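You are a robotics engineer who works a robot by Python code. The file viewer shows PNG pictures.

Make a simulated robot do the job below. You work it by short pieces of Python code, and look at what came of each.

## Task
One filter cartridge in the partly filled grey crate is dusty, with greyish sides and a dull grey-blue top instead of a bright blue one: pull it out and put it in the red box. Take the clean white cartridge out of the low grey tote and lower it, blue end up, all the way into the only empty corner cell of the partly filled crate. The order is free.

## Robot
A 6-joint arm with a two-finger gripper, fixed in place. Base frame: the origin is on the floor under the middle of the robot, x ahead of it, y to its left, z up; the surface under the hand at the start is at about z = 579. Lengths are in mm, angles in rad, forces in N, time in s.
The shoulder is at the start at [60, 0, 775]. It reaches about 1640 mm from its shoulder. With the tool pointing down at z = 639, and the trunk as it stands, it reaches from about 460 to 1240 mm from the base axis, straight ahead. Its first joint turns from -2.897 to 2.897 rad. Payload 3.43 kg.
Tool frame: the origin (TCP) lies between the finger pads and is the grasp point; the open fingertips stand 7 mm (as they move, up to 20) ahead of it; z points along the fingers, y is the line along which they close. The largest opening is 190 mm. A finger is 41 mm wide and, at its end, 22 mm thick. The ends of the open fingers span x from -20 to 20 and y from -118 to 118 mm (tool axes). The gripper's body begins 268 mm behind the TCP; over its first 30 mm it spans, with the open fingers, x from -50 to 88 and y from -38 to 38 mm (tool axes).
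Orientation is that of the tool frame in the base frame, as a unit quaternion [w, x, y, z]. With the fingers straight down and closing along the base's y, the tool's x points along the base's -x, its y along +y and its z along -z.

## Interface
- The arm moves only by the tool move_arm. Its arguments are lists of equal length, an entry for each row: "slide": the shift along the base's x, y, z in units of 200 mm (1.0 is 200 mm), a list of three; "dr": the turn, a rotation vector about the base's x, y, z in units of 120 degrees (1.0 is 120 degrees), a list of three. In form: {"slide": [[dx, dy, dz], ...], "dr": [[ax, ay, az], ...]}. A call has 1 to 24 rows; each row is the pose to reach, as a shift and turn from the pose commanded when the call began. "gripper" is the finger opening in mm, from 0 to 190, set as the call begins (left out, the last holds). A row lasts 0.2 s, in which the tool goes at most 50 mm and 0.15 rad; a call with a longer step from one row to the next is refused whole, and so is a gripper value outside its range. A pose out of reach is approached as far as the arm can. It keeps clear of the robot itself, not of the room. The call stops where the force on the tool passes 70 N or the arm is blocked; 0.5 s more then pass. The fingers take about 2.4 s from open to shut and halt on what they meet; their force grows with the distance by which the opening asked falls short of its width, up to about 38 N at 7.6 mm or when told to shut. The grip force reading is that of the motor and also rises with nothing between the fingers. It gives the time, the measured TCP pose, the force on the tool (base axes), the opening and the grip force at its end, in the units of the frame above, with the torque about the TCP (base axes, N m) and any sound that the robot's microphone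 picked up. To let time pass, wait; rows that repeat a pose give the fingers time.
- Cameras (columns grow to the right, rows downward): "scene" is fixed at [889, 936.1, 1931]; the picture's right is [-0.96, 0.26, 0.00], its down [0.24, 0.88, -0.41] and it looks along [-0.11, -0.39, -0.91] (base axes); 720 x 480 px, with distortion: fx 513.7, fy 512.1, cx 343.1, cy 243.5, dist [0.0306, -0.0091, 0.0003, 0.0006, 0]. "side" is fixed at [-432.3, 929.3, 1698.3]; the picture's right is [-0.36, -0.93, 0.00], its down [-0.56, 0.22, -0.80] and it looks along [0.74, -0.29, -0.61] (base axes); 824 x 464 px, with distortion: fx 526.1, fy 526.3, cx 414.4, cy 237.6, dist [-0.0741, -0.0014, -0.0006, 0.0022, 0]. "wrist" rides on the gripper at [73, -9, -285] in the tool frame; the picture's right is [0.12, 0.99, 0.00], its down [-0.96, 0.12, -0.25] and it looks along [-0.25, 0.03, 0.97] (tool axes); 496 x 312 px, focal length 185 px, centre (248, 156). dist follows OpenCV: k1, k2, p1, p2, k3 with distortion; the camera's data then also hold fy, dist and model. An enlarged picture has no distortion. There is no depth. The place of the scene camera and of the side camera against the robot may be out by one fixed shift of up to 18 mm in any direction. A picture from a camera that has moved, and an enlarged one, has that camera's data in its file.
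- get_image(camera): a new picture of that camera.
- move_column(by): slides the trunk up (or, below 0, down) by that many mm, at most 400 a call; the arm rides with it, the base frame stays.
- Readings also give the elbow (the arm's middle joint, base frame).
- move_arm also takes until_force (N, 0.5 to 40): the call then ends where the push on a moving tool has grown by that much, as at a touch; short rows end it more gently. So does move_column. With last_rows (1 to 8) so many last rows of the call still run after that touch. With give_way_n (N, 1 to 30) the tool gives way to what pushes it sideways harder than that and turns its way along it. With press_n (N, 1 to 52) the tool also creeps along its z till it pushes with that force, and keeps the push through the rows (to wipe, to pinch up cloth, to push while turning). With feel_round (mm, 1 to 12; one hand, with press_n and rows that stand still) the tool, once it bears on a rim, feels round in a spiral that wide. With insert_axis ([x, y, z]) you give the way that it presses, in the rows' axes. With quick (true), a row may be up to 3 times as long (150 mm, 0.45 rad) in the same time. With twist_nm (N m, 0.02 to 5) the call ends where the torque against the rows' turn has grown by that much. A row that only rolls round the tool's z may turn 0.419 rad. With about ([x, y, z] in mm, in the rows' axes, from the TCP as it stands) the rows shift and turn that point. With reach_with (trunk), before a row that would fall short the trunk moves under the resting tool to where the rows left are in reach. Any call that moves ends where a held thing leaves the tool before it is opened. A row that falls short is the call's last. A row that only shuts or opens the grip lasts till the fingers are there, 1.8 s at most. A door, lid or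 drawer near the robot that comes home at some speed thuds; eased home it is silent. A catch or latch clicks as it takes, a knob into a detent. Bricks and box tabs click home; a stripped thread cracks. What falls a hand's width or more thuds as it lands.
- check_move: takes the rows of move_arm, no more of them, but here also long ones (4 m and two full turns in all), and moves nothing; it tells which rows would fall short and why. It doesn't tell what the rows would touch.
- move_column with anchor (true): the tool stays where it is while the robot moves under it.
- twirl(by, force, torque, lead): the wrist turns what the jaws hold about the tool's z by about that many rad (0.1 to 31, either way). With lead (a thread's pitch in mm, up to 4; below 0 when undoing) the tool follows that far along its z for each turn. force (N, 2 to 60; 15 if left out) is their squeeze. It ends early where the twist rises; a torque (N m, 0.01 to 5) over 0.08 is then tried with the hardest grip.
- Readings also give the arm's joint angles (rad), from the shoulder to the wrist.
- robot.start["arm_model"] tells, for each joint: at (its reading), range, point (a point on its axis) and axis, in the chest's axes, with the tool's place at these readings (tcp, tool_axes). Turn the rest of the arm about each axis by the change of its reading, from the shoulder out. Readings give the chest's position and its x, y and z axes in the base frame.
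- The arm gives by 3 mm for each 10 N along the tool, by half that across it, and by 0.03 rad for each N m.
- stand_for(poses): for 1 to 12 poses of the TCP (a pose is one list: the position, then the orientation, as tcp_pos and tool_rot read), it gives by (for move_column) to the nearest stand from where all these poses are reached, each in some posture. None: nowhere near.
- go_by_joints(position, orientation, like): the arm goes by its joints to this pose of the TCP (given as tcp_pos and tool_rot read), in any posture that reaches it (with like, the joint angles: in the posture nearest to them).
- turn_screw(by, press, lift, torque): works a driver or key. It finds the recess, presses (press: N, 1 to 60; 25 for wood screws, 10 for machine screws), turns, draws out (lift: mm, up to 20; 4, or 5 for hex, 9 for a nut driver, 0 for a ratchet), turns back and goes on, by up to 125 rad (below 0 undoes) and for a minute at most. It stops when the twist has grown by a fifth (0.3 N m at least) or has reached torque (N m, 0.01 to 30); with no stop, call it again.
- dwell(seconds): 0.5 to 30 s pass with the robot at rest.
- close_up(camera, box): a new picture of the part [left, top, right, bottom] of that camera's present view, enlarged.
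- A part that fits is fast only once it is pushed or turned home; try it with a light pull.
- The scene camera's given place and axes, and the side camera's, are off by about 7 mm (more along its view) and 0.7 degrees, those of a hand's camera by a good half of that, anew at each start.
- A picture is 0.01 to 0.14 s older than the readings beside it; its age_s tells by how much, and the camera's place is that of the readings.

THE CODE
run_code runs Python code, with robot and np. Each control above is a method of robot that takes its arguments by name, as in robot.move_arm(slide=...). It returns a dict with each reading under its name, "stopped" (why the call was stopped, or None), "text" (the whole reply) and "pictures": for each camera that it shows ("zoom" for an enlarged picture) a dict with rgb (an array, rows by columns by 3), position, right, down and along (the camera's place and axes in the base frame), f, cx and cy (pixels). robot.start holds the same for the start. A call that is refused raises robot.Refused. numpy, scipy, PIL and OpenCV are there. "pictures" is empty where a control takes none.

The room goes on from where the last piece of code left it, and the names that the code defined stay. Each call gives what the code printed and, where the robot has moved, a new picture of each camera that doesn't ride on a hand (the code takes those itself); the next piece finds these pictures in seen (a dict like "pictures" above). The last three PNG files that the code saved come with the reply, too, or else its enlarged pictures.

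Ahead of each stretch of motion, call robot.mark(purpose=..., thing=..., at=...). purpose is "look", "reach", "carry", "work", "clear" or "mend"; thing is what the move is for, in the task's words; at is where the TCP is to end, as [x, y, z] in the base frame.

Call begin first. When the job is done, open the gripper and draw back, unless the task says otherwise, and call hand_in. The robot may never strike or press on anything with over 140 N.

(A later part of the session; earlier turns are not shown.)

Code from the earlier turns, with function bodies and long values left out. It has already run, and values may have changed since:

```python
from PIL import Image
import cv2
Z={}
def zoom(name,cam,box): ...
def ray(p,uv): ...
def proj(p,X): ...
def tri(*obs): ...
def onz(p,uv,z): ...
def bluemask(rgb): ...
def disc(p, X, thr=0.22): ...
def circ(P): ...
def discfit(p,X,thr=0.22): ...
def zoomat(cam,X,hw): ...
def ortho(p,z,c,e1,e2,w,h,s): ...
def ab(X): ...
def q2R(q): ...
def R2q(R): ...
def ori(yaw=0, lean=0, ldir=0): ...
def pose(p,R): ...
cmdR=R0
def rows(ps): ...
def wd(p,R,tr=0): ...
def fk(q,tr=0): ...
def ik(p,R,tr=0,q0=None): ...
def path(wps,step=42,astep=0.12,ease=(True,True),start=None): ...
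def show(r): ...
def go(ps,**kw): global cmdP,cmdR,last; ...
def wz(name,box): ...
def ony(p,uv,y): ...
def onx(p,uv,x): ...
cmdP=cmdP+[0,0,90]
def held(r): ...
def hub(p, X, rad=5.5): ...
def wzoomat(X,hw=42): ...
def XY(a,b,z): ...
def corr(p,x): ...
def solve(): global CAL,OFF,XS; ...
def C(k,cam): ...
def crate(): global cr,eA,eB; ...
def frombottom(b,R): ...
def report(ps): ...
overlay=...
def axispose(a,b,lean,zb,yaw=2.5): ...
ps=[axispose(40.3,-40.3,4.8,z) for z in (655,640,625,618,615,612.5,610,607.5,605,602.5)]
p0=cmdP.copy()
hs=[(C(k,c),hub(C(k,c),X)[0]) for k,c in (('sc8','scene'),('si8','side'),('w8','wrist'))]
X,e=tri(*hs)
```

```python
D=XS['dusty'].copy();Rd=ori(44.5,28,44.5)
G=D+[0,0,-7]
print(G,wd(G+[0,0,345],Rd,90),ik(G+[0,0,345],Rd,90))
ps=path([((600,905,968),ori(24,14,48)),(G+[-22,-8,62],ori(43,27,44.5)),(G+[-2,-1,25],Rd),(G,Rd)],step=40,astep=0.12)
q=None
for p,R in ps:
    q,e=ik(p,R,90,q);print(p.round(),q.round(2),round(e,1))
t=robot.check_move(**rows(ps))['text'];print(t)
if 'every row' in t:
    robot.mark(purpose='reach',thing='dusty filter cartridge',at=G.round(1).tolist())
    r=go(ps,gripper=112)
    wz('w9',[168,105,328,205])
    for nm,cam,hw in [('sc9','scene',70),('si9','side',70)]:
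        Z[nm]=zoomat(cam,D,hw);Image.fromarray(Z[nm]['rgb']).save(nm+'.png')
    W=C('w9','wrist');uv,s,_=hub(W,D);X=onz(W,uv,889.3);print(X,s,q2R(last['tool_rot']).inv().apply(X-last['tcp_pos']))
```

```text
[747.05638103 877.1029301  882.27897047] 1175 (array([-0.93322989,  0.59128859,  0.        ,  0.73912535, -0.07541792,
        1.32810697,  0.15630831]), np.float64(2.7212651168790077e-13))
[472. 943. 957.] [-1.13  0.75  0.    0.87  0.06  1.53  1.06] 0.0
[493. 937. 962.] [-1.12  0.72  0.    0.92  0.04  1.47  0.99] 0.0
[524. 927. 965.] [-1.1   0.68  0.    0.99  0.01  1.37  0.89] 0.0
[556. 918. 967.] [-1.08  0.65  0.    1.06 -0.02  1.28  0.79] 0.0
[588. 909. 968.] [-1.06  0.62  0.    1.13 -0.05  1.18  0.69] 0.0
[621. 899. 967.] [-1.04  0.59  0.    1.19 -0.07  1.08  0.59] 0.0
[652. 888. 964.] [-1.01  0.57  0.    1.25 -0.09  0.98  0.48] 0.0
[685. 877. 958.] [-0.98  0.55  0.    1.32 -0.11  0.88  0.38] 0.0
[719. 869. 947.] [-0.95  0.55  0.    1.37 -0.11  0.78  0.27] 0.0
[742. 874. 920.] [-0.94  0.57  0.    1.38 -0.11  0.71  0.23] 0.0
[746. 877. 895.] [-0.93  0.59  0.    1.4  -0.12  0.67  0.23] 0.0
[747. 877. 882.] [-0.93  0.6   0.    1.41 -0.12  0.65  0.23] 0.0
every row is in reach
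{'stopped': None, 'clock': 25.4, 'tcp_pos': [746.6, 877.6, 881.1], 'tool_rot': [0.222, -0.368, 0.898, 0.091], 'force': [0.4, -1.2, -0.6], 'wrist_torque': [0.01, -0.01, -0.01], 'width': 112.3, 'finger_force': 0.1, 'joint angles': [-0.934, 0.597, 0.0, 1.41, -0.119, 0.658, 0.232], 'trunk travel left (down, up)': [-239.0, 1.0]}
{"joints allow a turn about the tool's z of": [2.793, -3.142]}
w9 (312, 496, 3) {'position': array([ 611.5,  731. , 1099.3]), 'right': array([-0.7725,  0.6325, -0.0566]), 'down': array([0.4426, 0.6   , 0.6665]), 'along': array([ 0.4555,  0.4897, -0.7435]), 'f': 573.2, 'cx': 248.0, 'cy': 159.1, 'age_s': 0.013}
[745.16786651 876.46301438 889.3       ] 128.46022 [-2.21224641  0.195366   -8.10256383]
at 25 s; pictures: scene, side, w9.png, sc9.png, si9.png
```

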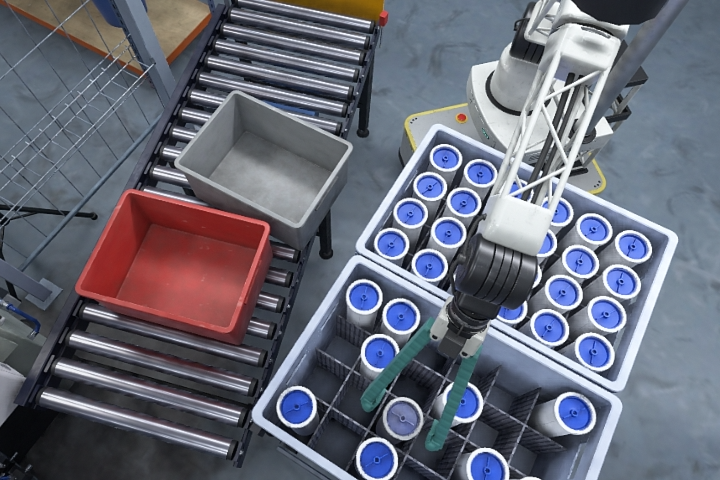

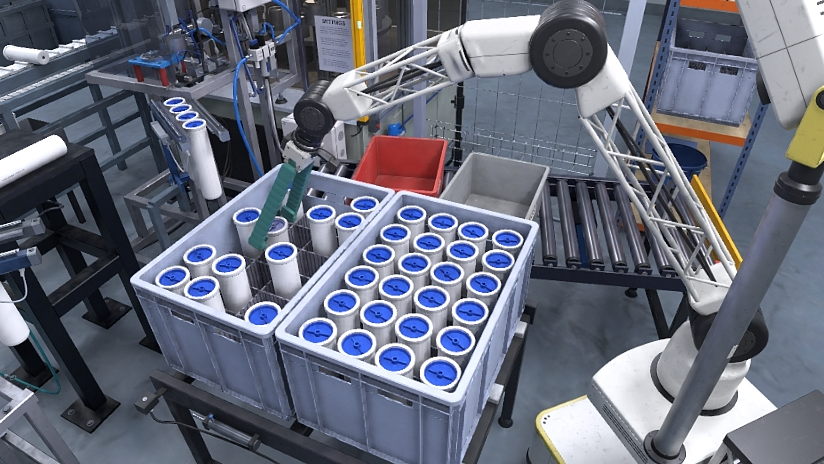

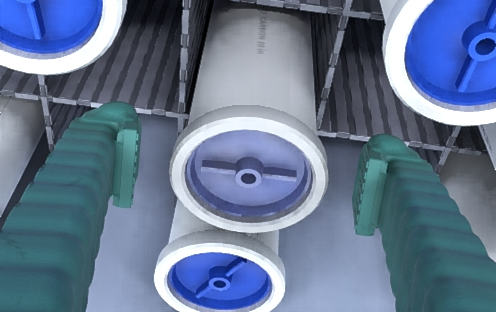

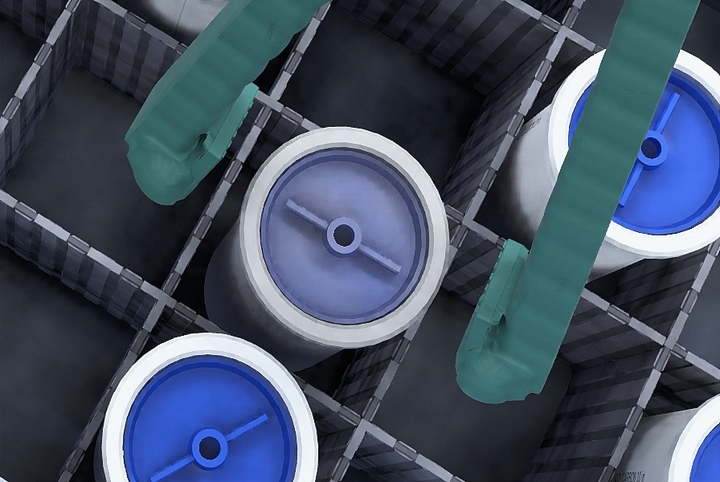

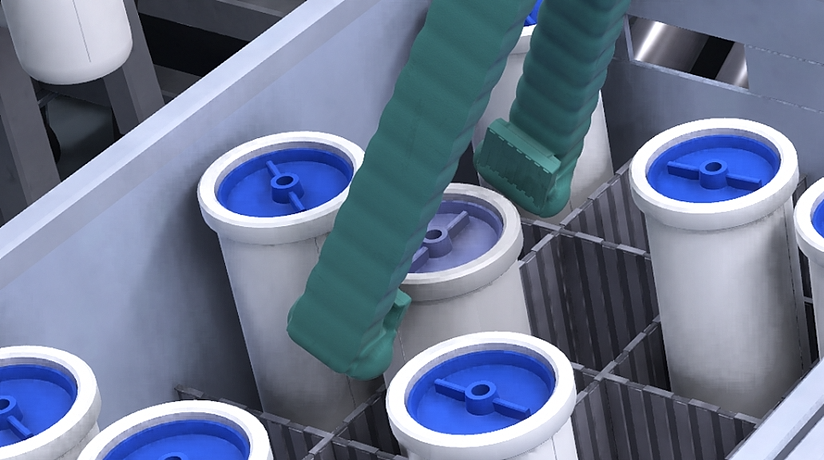

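```python
r=go([(cmdP,cmdR)],gripper=62);g2=last
KC,KS=C('sc_c','scene'),C('si_c','side')
for u,v in [((196,205),(384,107)),((110,381),(121,92)),((446,262),(347,293))]: print(tri((KC,u),(KS,v)))
RB=np.array([onz(KC,q,763) for q in [(196,205),(110,381),(379,455),(446,262)]]);print(RB.round(),RB.mean(0))
print([onz(KC,q,594).round() for q in [(181,391),(240,264),(421,309)]])
B=RB.mean(0)
Rr=ori(20,28,20)
x,y=cmdP[:2]
ps=path([((x,y,1080),Rd),((x,y,1185),Rd),((x+28,y-24,1226),ori(43,28,43)),((930,690,1228),ori(34,28,34)),((1050,530,1205),ori(26,28,26)),((B[0]-25,B[1]+35,1095),ori(21,28,21))],step=49)
print(len(ps));q=None
for p,R in ps:
    q,e=ik(p,R,89,q);print(p.round(),ab(p),round(p[2]-273),wd(p,R,89),q.round(2),round(e,1))
print(robot.check_move(**rows(ps[:24]))['text'])
wz('w10',[168,105,328,205])
```

```text
{'stopped': None, 'clock': 26.8, 'tcp_pos': [746.5, 877.9, 881.3], 'tool_rot': [0.223, -0.368, 0.898, 0.089], 'force': [-0.5, -0.1, 0.9], 'wrist_torque': [0.04, 0.04, 0.0], 'width': 78.9, 'finger_force': 37.7, 'joint angles': [-0.935, 0.597, 0.0, 1.408, -0.122, 0.661, 0.234], 'trunk travel left (down, up)': [-239.0, 1.0]}
{'mean force': [0.26, -0.1, 0.36], "joints allow a turn about the tool's z of": [2.793, -3.142]}
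(array([1262.5,  138.8,  762.5]), [1.3, 1.3])
(array([1400.1,  399.5,  766.8]), [1.5, 1.5])
(array([912.8, 332.2, 767.8]), [0.7, 0.7])
[[1262.  141.  763.]
 [1402.  396.  763.]
 [1057.  593.  763.]
 [ 913.  331.  763.]] [1158.63478099  365.14105601  763.        ]
[array([1367.,  363.,  594.]), array([1253.,  160.,  594.]), array([973., 318., 594.])]
22
[747. 877. 899.] [-231.3  135.2] 626 1005 [-0.93  0.59  0.    1.39 -0.12  0.68  0.23] 0.0
[747. 877. 934.] [-231.3  135.2] 661 1019 [-0.93  0.57  0.    1.35 -0.11  0.74  0.22] 0.0
[747. 877. 982.] [-231.3  135.2] 709 1041 [-0.93  0.56  0.    1.29 -0.1   0.82  0.21] 0.0
[ 747.  877. 1031.] [-231.3  135.2] 758 1065 [-0.93  0.55  0.    1.21 -0.09  0.91  0.2 ] 0.0
[ 747.  877. 1080.] [-231.3  135.2] 807 1090 [-0.93  0.54  0.    1.12 -0.09  1.    0.19] 0.0
[ 747.  877. 1129.] [-231.3  135.2] 856 1117 [-0.93  0.55  0.    1.02 -0.08  1.1   0.18] 0.0
[ 747.  877. 1177.] [-231.3  135.2] 904 1145 [-0.93  0.56  0.    0.89 -0.08  1.2   0.17] 0.0
[ 763.  863. 1219.] [-252.7  137.2] 946 1170 [-0.91  0.58  0.    0.77 -0.07  1.31  0.15] 0.0
[ 798.  831. 1227.] [-299.6  139.5] 954 1173 [-0.87  0.58  0.    0.75 -0.07  1.32  0.14] 0.0
[ 833.  797. 1227.] [-348.4  139.9] 954 1171 [-0.82  0.58  0.    0.76 -0.06  1.32  0.13] 0.0
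[ 866.  762. 1228.] [-397.1  139.2] 955 1171 [-0.78  0.58  0.    0.76 -0.06  1.32  0.12] 0.0
[ 899.  726. 1228.] [-445.9  137.3] 955 1171 [-0.73  0.58  0.    0.76 -0.05  1.32  0.1 ] 0.0
[ 931.  689. 1228.] [-494.6  134.2] 955 1172 [-0.68  0.58  0.    0.76 -0.04  1.32  0.09] 0.0
[ 962.  651. 1226.] [-543.1  129.5] 953 1172 [-0.64  0.58  0.    0.75 -0.04  1.32  0.08] 0.0
[ 991.  612. 1222.] [-591.3  123.5] 949 1171 [-0.59  0.58  0.    0.76 -0.03  1.31  0.07] 0.0
[1020.  573. 1215.] [-639.1  116.4] 942 1169 [-0.55  0.59  0.    0.77 -0.03  1.3   0.06] 0.0
[1047.  534. 1206.] [-686.4  108.6] 933 1167 [-0.5   0.59  0.    0.78 -0.02  1.28  0.05] 0.0
[1073.  496. 1190.] [-731.6  100.4] 917 1162 [-0.46  0.59  0.    0.81 -0.02  1.25  0.03] 0.0
[1096.  462. 1164.] [-771.9   92.4] 891 1151 [-0.42  0.59  0.    0.86 -0.01  1.2   0.02] 0.0
[1115.  431. 1132.] [-807.9   84.6] 859 1138 [-0.39  0.59  0.    0.92 -0.    1.14  0.  ] 0.0
[1128.  410. 1108.] [-831.2   79.1] 835 1128 [-0.36  0.6   0.    0.97  0.    1.09 -0.01] 0.0
[1134.  400. 1095.] [-842.4   76.3] 822 1123 [-0.35  0.6   0.    0.99  0.01  1.07 -0.01] 0.0
every row is in reach
w10 (312, 496, 3) {'position': array([ 611.3,  732. , 1100.7]), 'right': array([-0.7725,  0.6325, -0.057 ]), 'down': array([0.4429, 0.6009, 0.6654]), 'along': array([ 0.4551,  0.4888, -0.7443]), 'f': 573.2, 'cx': 248.0, 'cy': 159.1, 'age_s': 0.017}
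at 27 s; pictures: scene, side, w10.png
```

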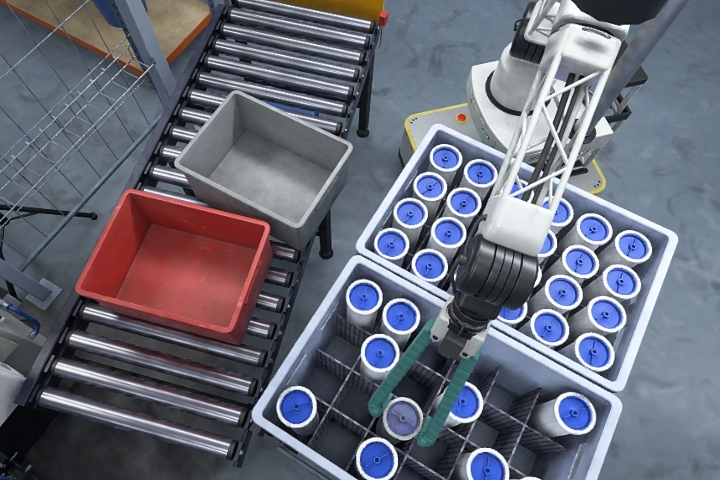

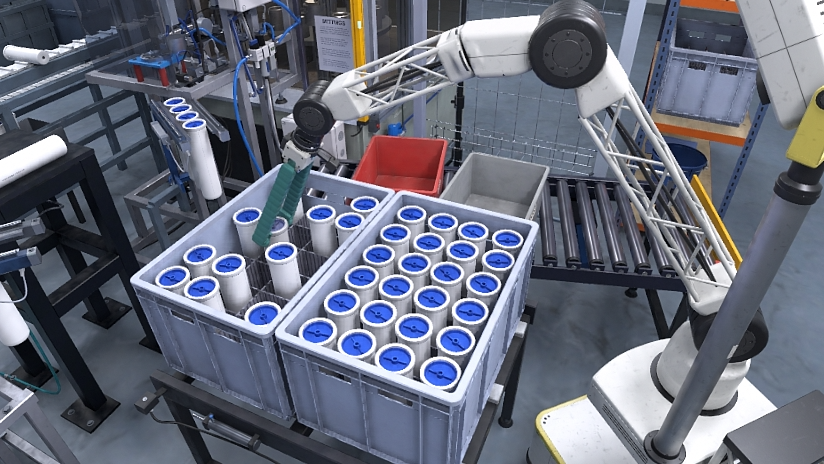

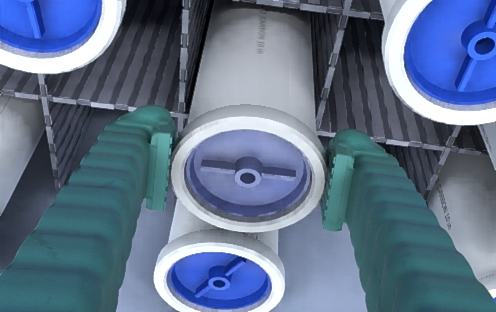

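```python
ps=path([((x,y,1080),Rd),((x,y,1180),Rd),((x+28,y-24,1222),ori(43,28,43)),((930,690,1226),ori(34,28,34)),((1050,530,1195),ori(26,28,26)),((1122,415,1115),ori(21,28,21)),((1148,370,1050),Rr)],step=49)
print(len(ps));t=robot.check_move(**rows(ps))['text'];print(t)
if 'every row' in t:
    robot.mark(purpose='carry',thing='dusty filter cartridge',at=[1150,367,868])
    r=go(ps)
    wz('w11',[138,70,358,208])
    T=np.array(last['tcp_pos'])
    for nm,cam,hw in [('sc11','scene',130),('si11','side',130)]:
        Z[nm]=zoomat(cam,T-[0,0,150],hw)
    def ov2(k,cam,rd):
        p=C(k,cam);im=Z[k]['rgb'].copy();T=np.array(rd['tcp_pos']);R=q2R(rd['tool_rot']);top=T+R.apply([-2.5,0,-8])
        t=np.linspace(0,2*np.pi,36)
        for rad,zz in((34.7,-278),(39.4,0)):
            for u,v in proj(p,top+np.c_[rad*np.cos(t),rad*np.sin(t),zz+0*t]): cv2.circle(im,(int(round(u)),int(round(v))),1,(0,255,0),-1)
        Image.fromarray(im).save(k+'.png')
    for k,c in (('w11','wrist'),('sc11','scene'),('si11','side')): ov2(k,c,last)
```

```text
23
every row is in reach
{'stopped': None, 'clock': 31.8, 'tcp_pos': [1147.9, 371.5, 1048.4], 'tool_rot': [0.237, -0.169, 0.956, 0.043], 'force': [-1.1, -0.4, -2.7], 'wrist_torque': [-0.04, 0.06, 0.03], 'width': 78.9, 'finger_force': 38.0, 'joint angles': [-0.323, 0.602, 0.0, 1.07, 0.017, 0.986, -0.033], 'trunk travel left (down, up)': [-239.0, 1.0]}
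{"joints allow a turn about the tool's z of": [2.967, -2.967]}
w11 (312, 496, 3) {'position': array([ 962.6,  293.6, 1268.7]), 'right': array([-0.4399,  0.8965, -0.0541]), 'down': array([0.6507, 0.3597, 0.6687]), 'along': array([ 0.619 ,  0.259 , -0.7416]), 'f': 416.9, 'cx': 248.0, 'cy': 194.3, 'age_s': 0.031}
at 32 s; pictures: scene, side, w11.png, sc11.png, si11.png
```

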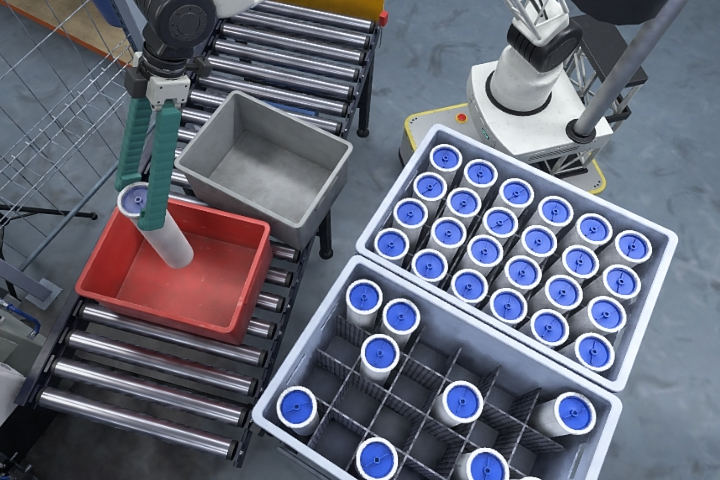

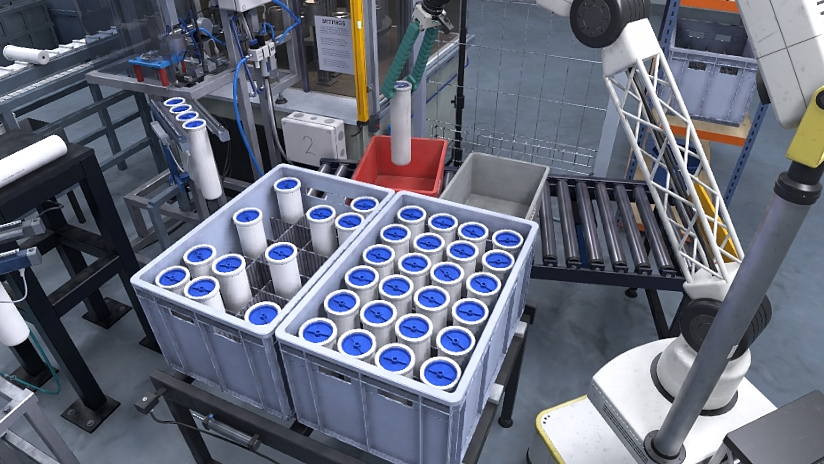

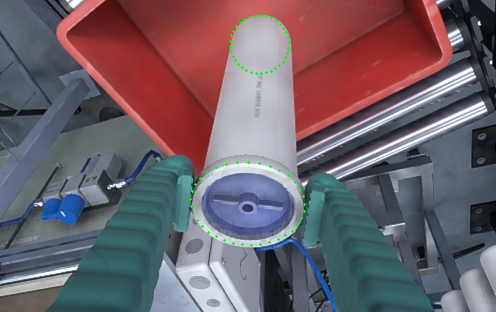

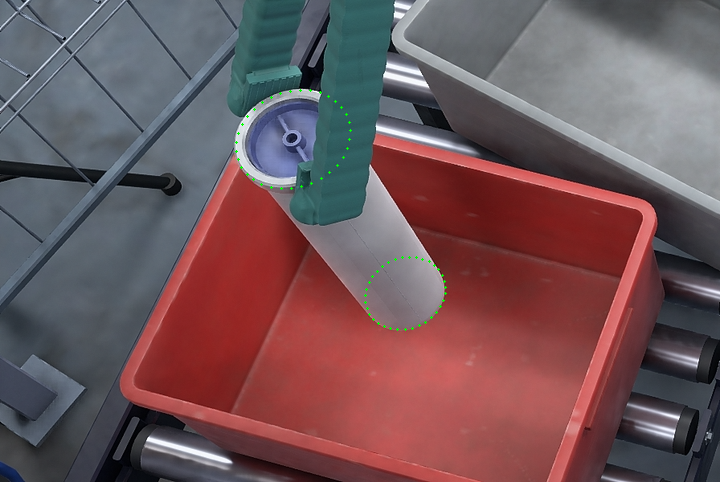

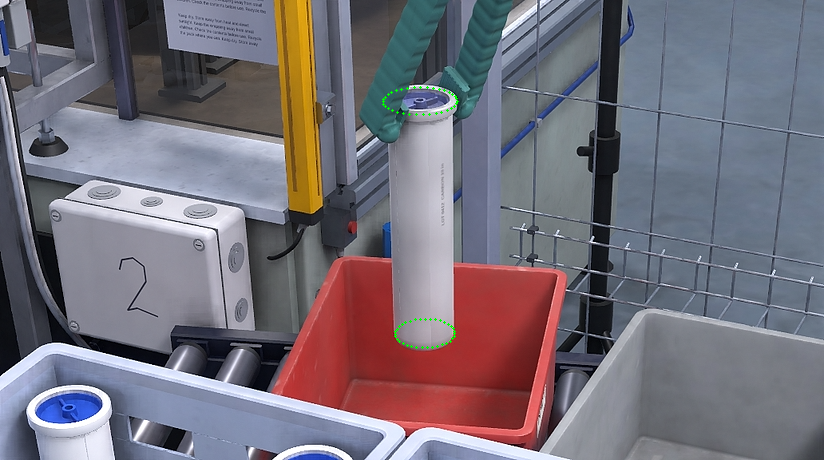

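```python
r=go(path([((1150,367,886),Rr)],step=42))
r=go([(np.array([1150,367,z]),Rr) for z in (879,874,871,868.5,866,863.5,861,858.5,856)],until_force=4)
T=np.array(last['tcp_pos'])
wz('w12',[138,70,358,208])
for nm,cam,hw in [('sc12','scene',110),('si12','side',110)]:
    Z[nm]=zoomat(cam,T-[0,0,130],hw)
for k,c in (('w12','wrist'),('sc12','scene'),('si12','side')): ov2(k,c,last)
```

```text
{'stopped': None, 'clock': 33.7, 'tcp_pos': [1149.7, 367.8, 884.7], 'tool_rot': [0.236, -0.17, 0.956, 0.042], 'force': [-0.4, -0.3, -4.2], 'wrist_torque': [0.04, -0.04, 0.03], 'width': 78.9, 'finger_force': 38.0, 'joint angles': [-0.319, 0.644, 0.0, 1.311, 0.024, 0.702, -0.045], 'trunk travel left (down, up)': [-239.0, 1.0]}
{"joints allow a turn about the tool's z of": [2.967, -2.967]}
clock: 35.5
tcp_pos: [1148.2, 365.5, 867.8]
tool_rot: [0.236, -0.168, 0.956, 0.041]
force: [-0.3, -0.2, -1.4]
wrist_torque: [0.13, -0.02, 0.05]
width: 78.9
finger_force: 37.8
joint angles: [-0.318, 0.651, 0.0, 1.333, 0.028, 0.672, -0.051]
elbow: [500.1, 146.9, 1396.6]
joints allow a turn about the tool's z of: [2.967, -2.967]
trunk travel left (down, up): [-239.0, 1.0]
chest position: [-0.4, 0.0, 864.5]
chest axes: [[1.0, 0.0, -0.0002], [0.0, 1.0, -0.0002], [0.0002, 0.0002, 1.0]]
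stopped in row 6: the force on the tool changed by as much as was asked; the commanded pose now lies on the row's line, as far along as the tool got
{'stopped': "stopped in row 6: the force on the tool changed by as much as was asked; the commanded pose now lies on the row's line, as far along as the tool got", 'clock': 35.5, 'tcp_pos': [1148.2, 365.5, 867.8], 'tool_rot': [0.236, -0.168, 0.956, 0.041], 'force': [-0.3, -0.2, -1.4], 'wrist_torque': [0.13, -0.02, 0.05], 'width': 78.9, 'finger_force': 37.8, 'joint angles': [-0.318, 0.651, 0.0, 1.333, 0.028, 0.672, -0.051], 'trunk travel left (down, up)': [-239.0, 1.0]}
{"joints allow a turn about the tool's z of": [2.967, -2.967], 'stopped in row 6': "the force on the tool changed by as much as was asked; the commanded pose now lies on the row's line, as far along as the tool got"}
w12 (312, 496, 3) {'position': array([ 966.5,  289. , 1086.2]), 'right': array([-0.4389,  0.897 , -0.0536]), 'down': array([0.6512, 0.3586, 0.6689]), 'along': array([ 0.6191,  0.2587, -0.7414]), 'f': 416.9, 'cx': 248.0, 'cy': 194.3, 'age_s': 0.045}
at 35 s; pictures: scene, side, w12.png, sc12.png, si12.png
```

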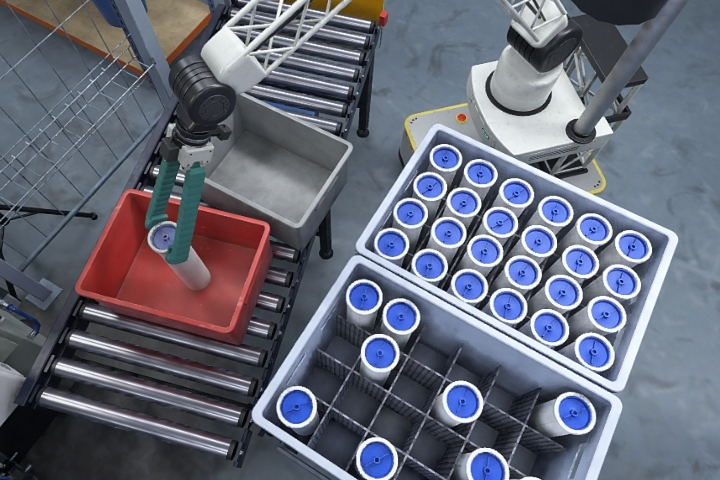

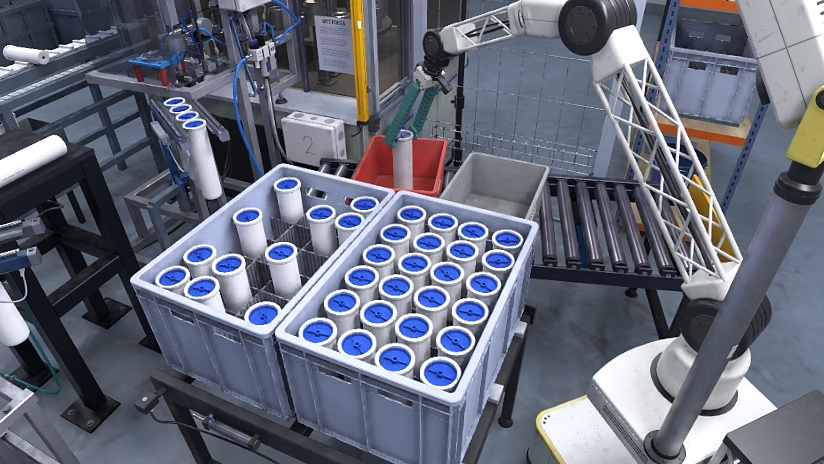

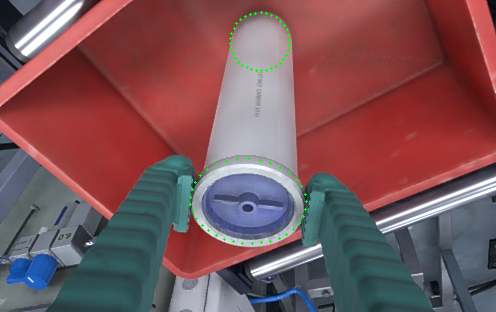

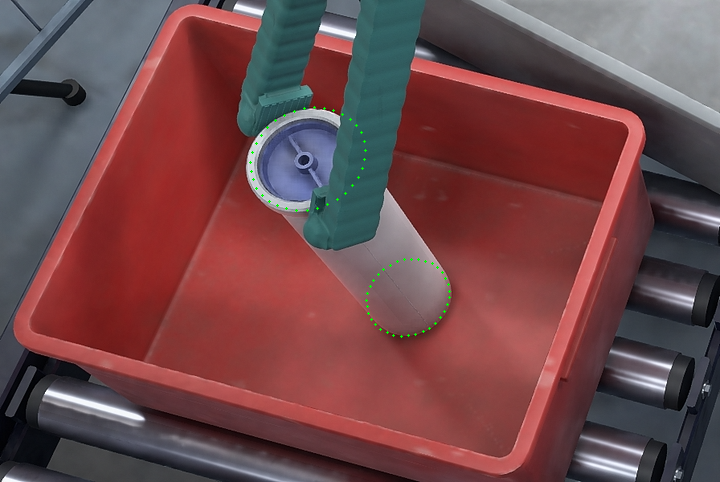

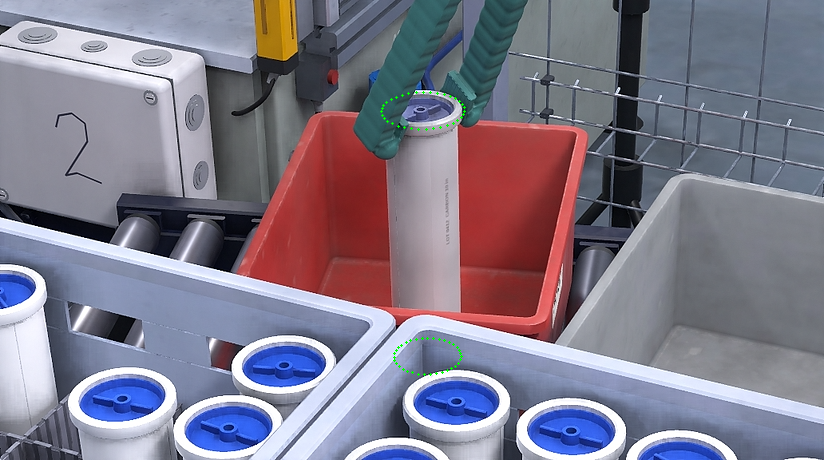

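```python
end=cmdP+[-75,-27,170]
robot.mark(purpose='clear',thing='dusty filter cartridge',at=end.round(1).tolist())
r=go([(cmdP,cmdR)],gripper=112)
r=go(path([(end,cmdR)],step=42),gripper=150)
chk={n:XS[n] for n in ('c00','c10','c11','c03','c23','c31','c42','f00','f53')}
chk['new']=np.array([420.5,950,889.3]);chk['dusty']=np.array([1149,366,875.5])
for n,X in chk.items():
    hs=[]
    for cam,hw in (('scene',62),('side',70)):
        p=corr(zoomat(cam,X,hw),CAL[cam]);hs.append((p,hub(p,X)[0]))
    Y,e=tri(*hs);print(n,Y,(Y-X).round(1),e)
zoom('f1','scene',[60,150,660,480]);zoom('f2','side',[120,110,560,400])
```

```text
{'stopped': None, 'clock': 36.4, 'tcp_pos': [1148.3, 365.5, 867.5], 'tool_rot': [0.236, -0.168, 0.956, 0.042], 'force': [0.4, 0.0, 0.1], 'wrist_torque': [0.01, 0.03, -0.01], 'width': 111.4, 'finger_force': 0.1, 'joint angles': [-0.318, 0.651, 0.0, 1.335, 0.028, 0.67, -0.051], 'trunk travel left (down, up)': [-239.0, 1.0]}
{'mean force': [-0.18, -0.1, -0.15], "joints allow a turn about the tool's z of": [2.967, -2.967]}
{'stopped': None, 'clock': 38.4, 'tcp_pos': [1072.6, 339.4, 1038.9], 'tool_rot': [0.236, -0.168, 0.956, 0.042], 'force': [-0.2, 0.6, 0.2], 'wrist_torque': [-0.01, 0.04, 0.01], 'width': 149.5, 'finger_force': 0.0, 'joint angles': [-0.316, 0.471, 0.0, 1.321, 0.024, 0.862, -0.045], 'trunk travel left (down, up)': [-239.0, 1.0]}
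{"joints allow a turn about the tool's z of": [2.967, -2.967]}
c00 [753.4 620.4 889.4] [-0.1  0.   0. ] [0.0, 0.0]
c10 [689.5 681.6 889.4] [0.  0.  0.2] [0.1, 0.1]
c11 [754.1 744.8 889.3] [ 0. -0.  0.] [0.1, 0.1]
c03 [941.7 804.7 889.4] [-0.1  0.1  0.1] [0.0, 0.0]
c23 [816.7 935.3 889.3] [0.  0.1 0. ] [0.1, 0.1]
c31 [624.2 876.3 889.2] [ 0.1 -0.  -0.1] [0.1, 0.1]
c42 [ 622.7 1004.2  889.5] [ 0.  -0.1  0.2] [0.1, 0.1]
f00 [467.1 329.6 889.3] [0.1 0.2 0.1] [0.0, 0.0]
f53 [330.8 850.2 889.4] [ 0.1 -0.1  0.1] [0.0, 0.0]
new [420.8 950.1 889.4] [0.3 0.1 0.1] [0.0, 0.0]
dusty [1144.7  365.4  875.4] [-4.3 -0.6 -0.1] [0.0, 0.0]
f1 (482, 720, 3) {'position': array([ 889. ,  936.1, 1931. ]), 'right': array([-0.9649,  0.2626,  0.    ]), 'down': array([ 0.2397,  0.8808, -0.4082]), 'along': array([-0.1072, -0.3939, -0.9129]), 'f': 622.6, 'cx': 340.3, 'cy': 177.6, 'age_s': 0.043}
f2 (460, 824, 3) {'position': array([-432.3,  929.3, 1698.3]), 'right': array([-0.3635, -0.9316,  0.    ]), 'down': array([-0.5644,  0.2202, -0.7956]), 'along': array([ 0.7412, -0.2892, -0.6058]), 'f': 806.2, 'cx': 533.5, 'cy': 201.6, 'age_s': 0.031}
at 38 s; pictures: scene, side, f1.png, f2.png
```

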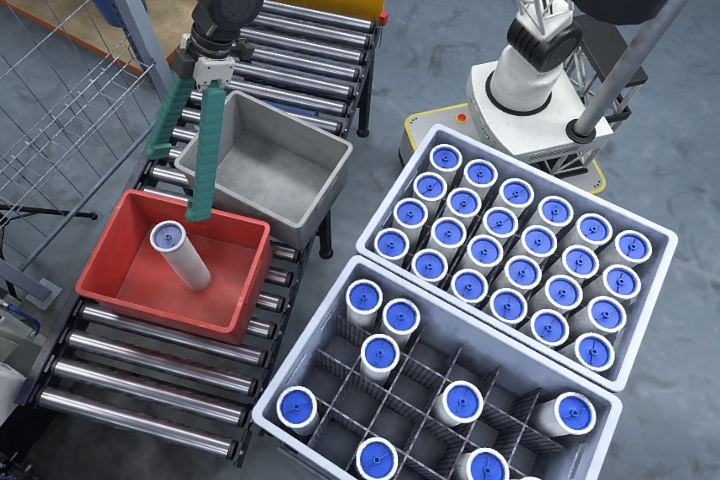

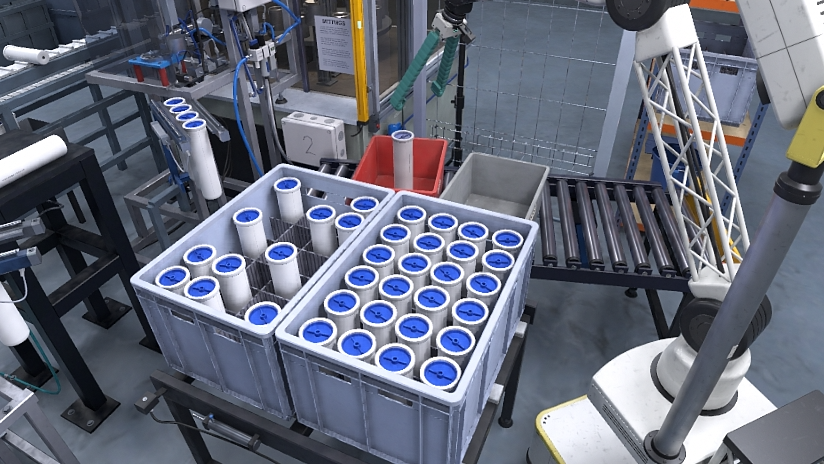

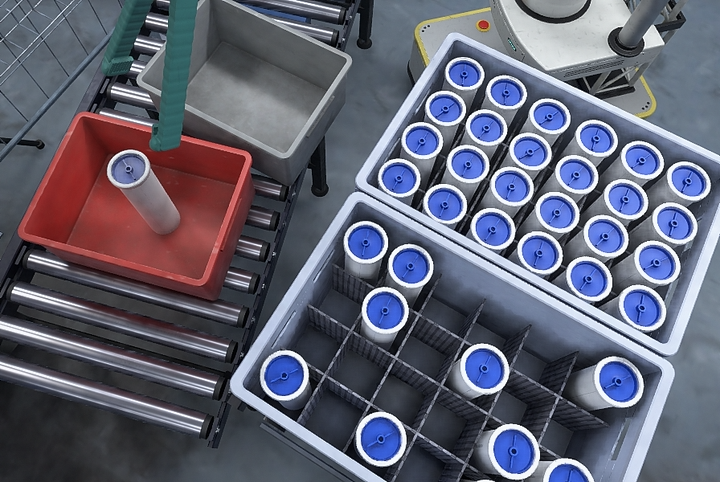

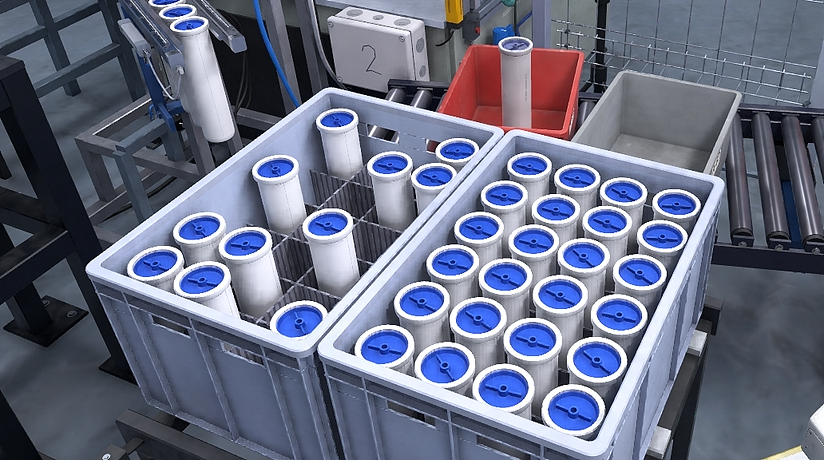

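Request:
hand_in()

```text
Handed in.
```

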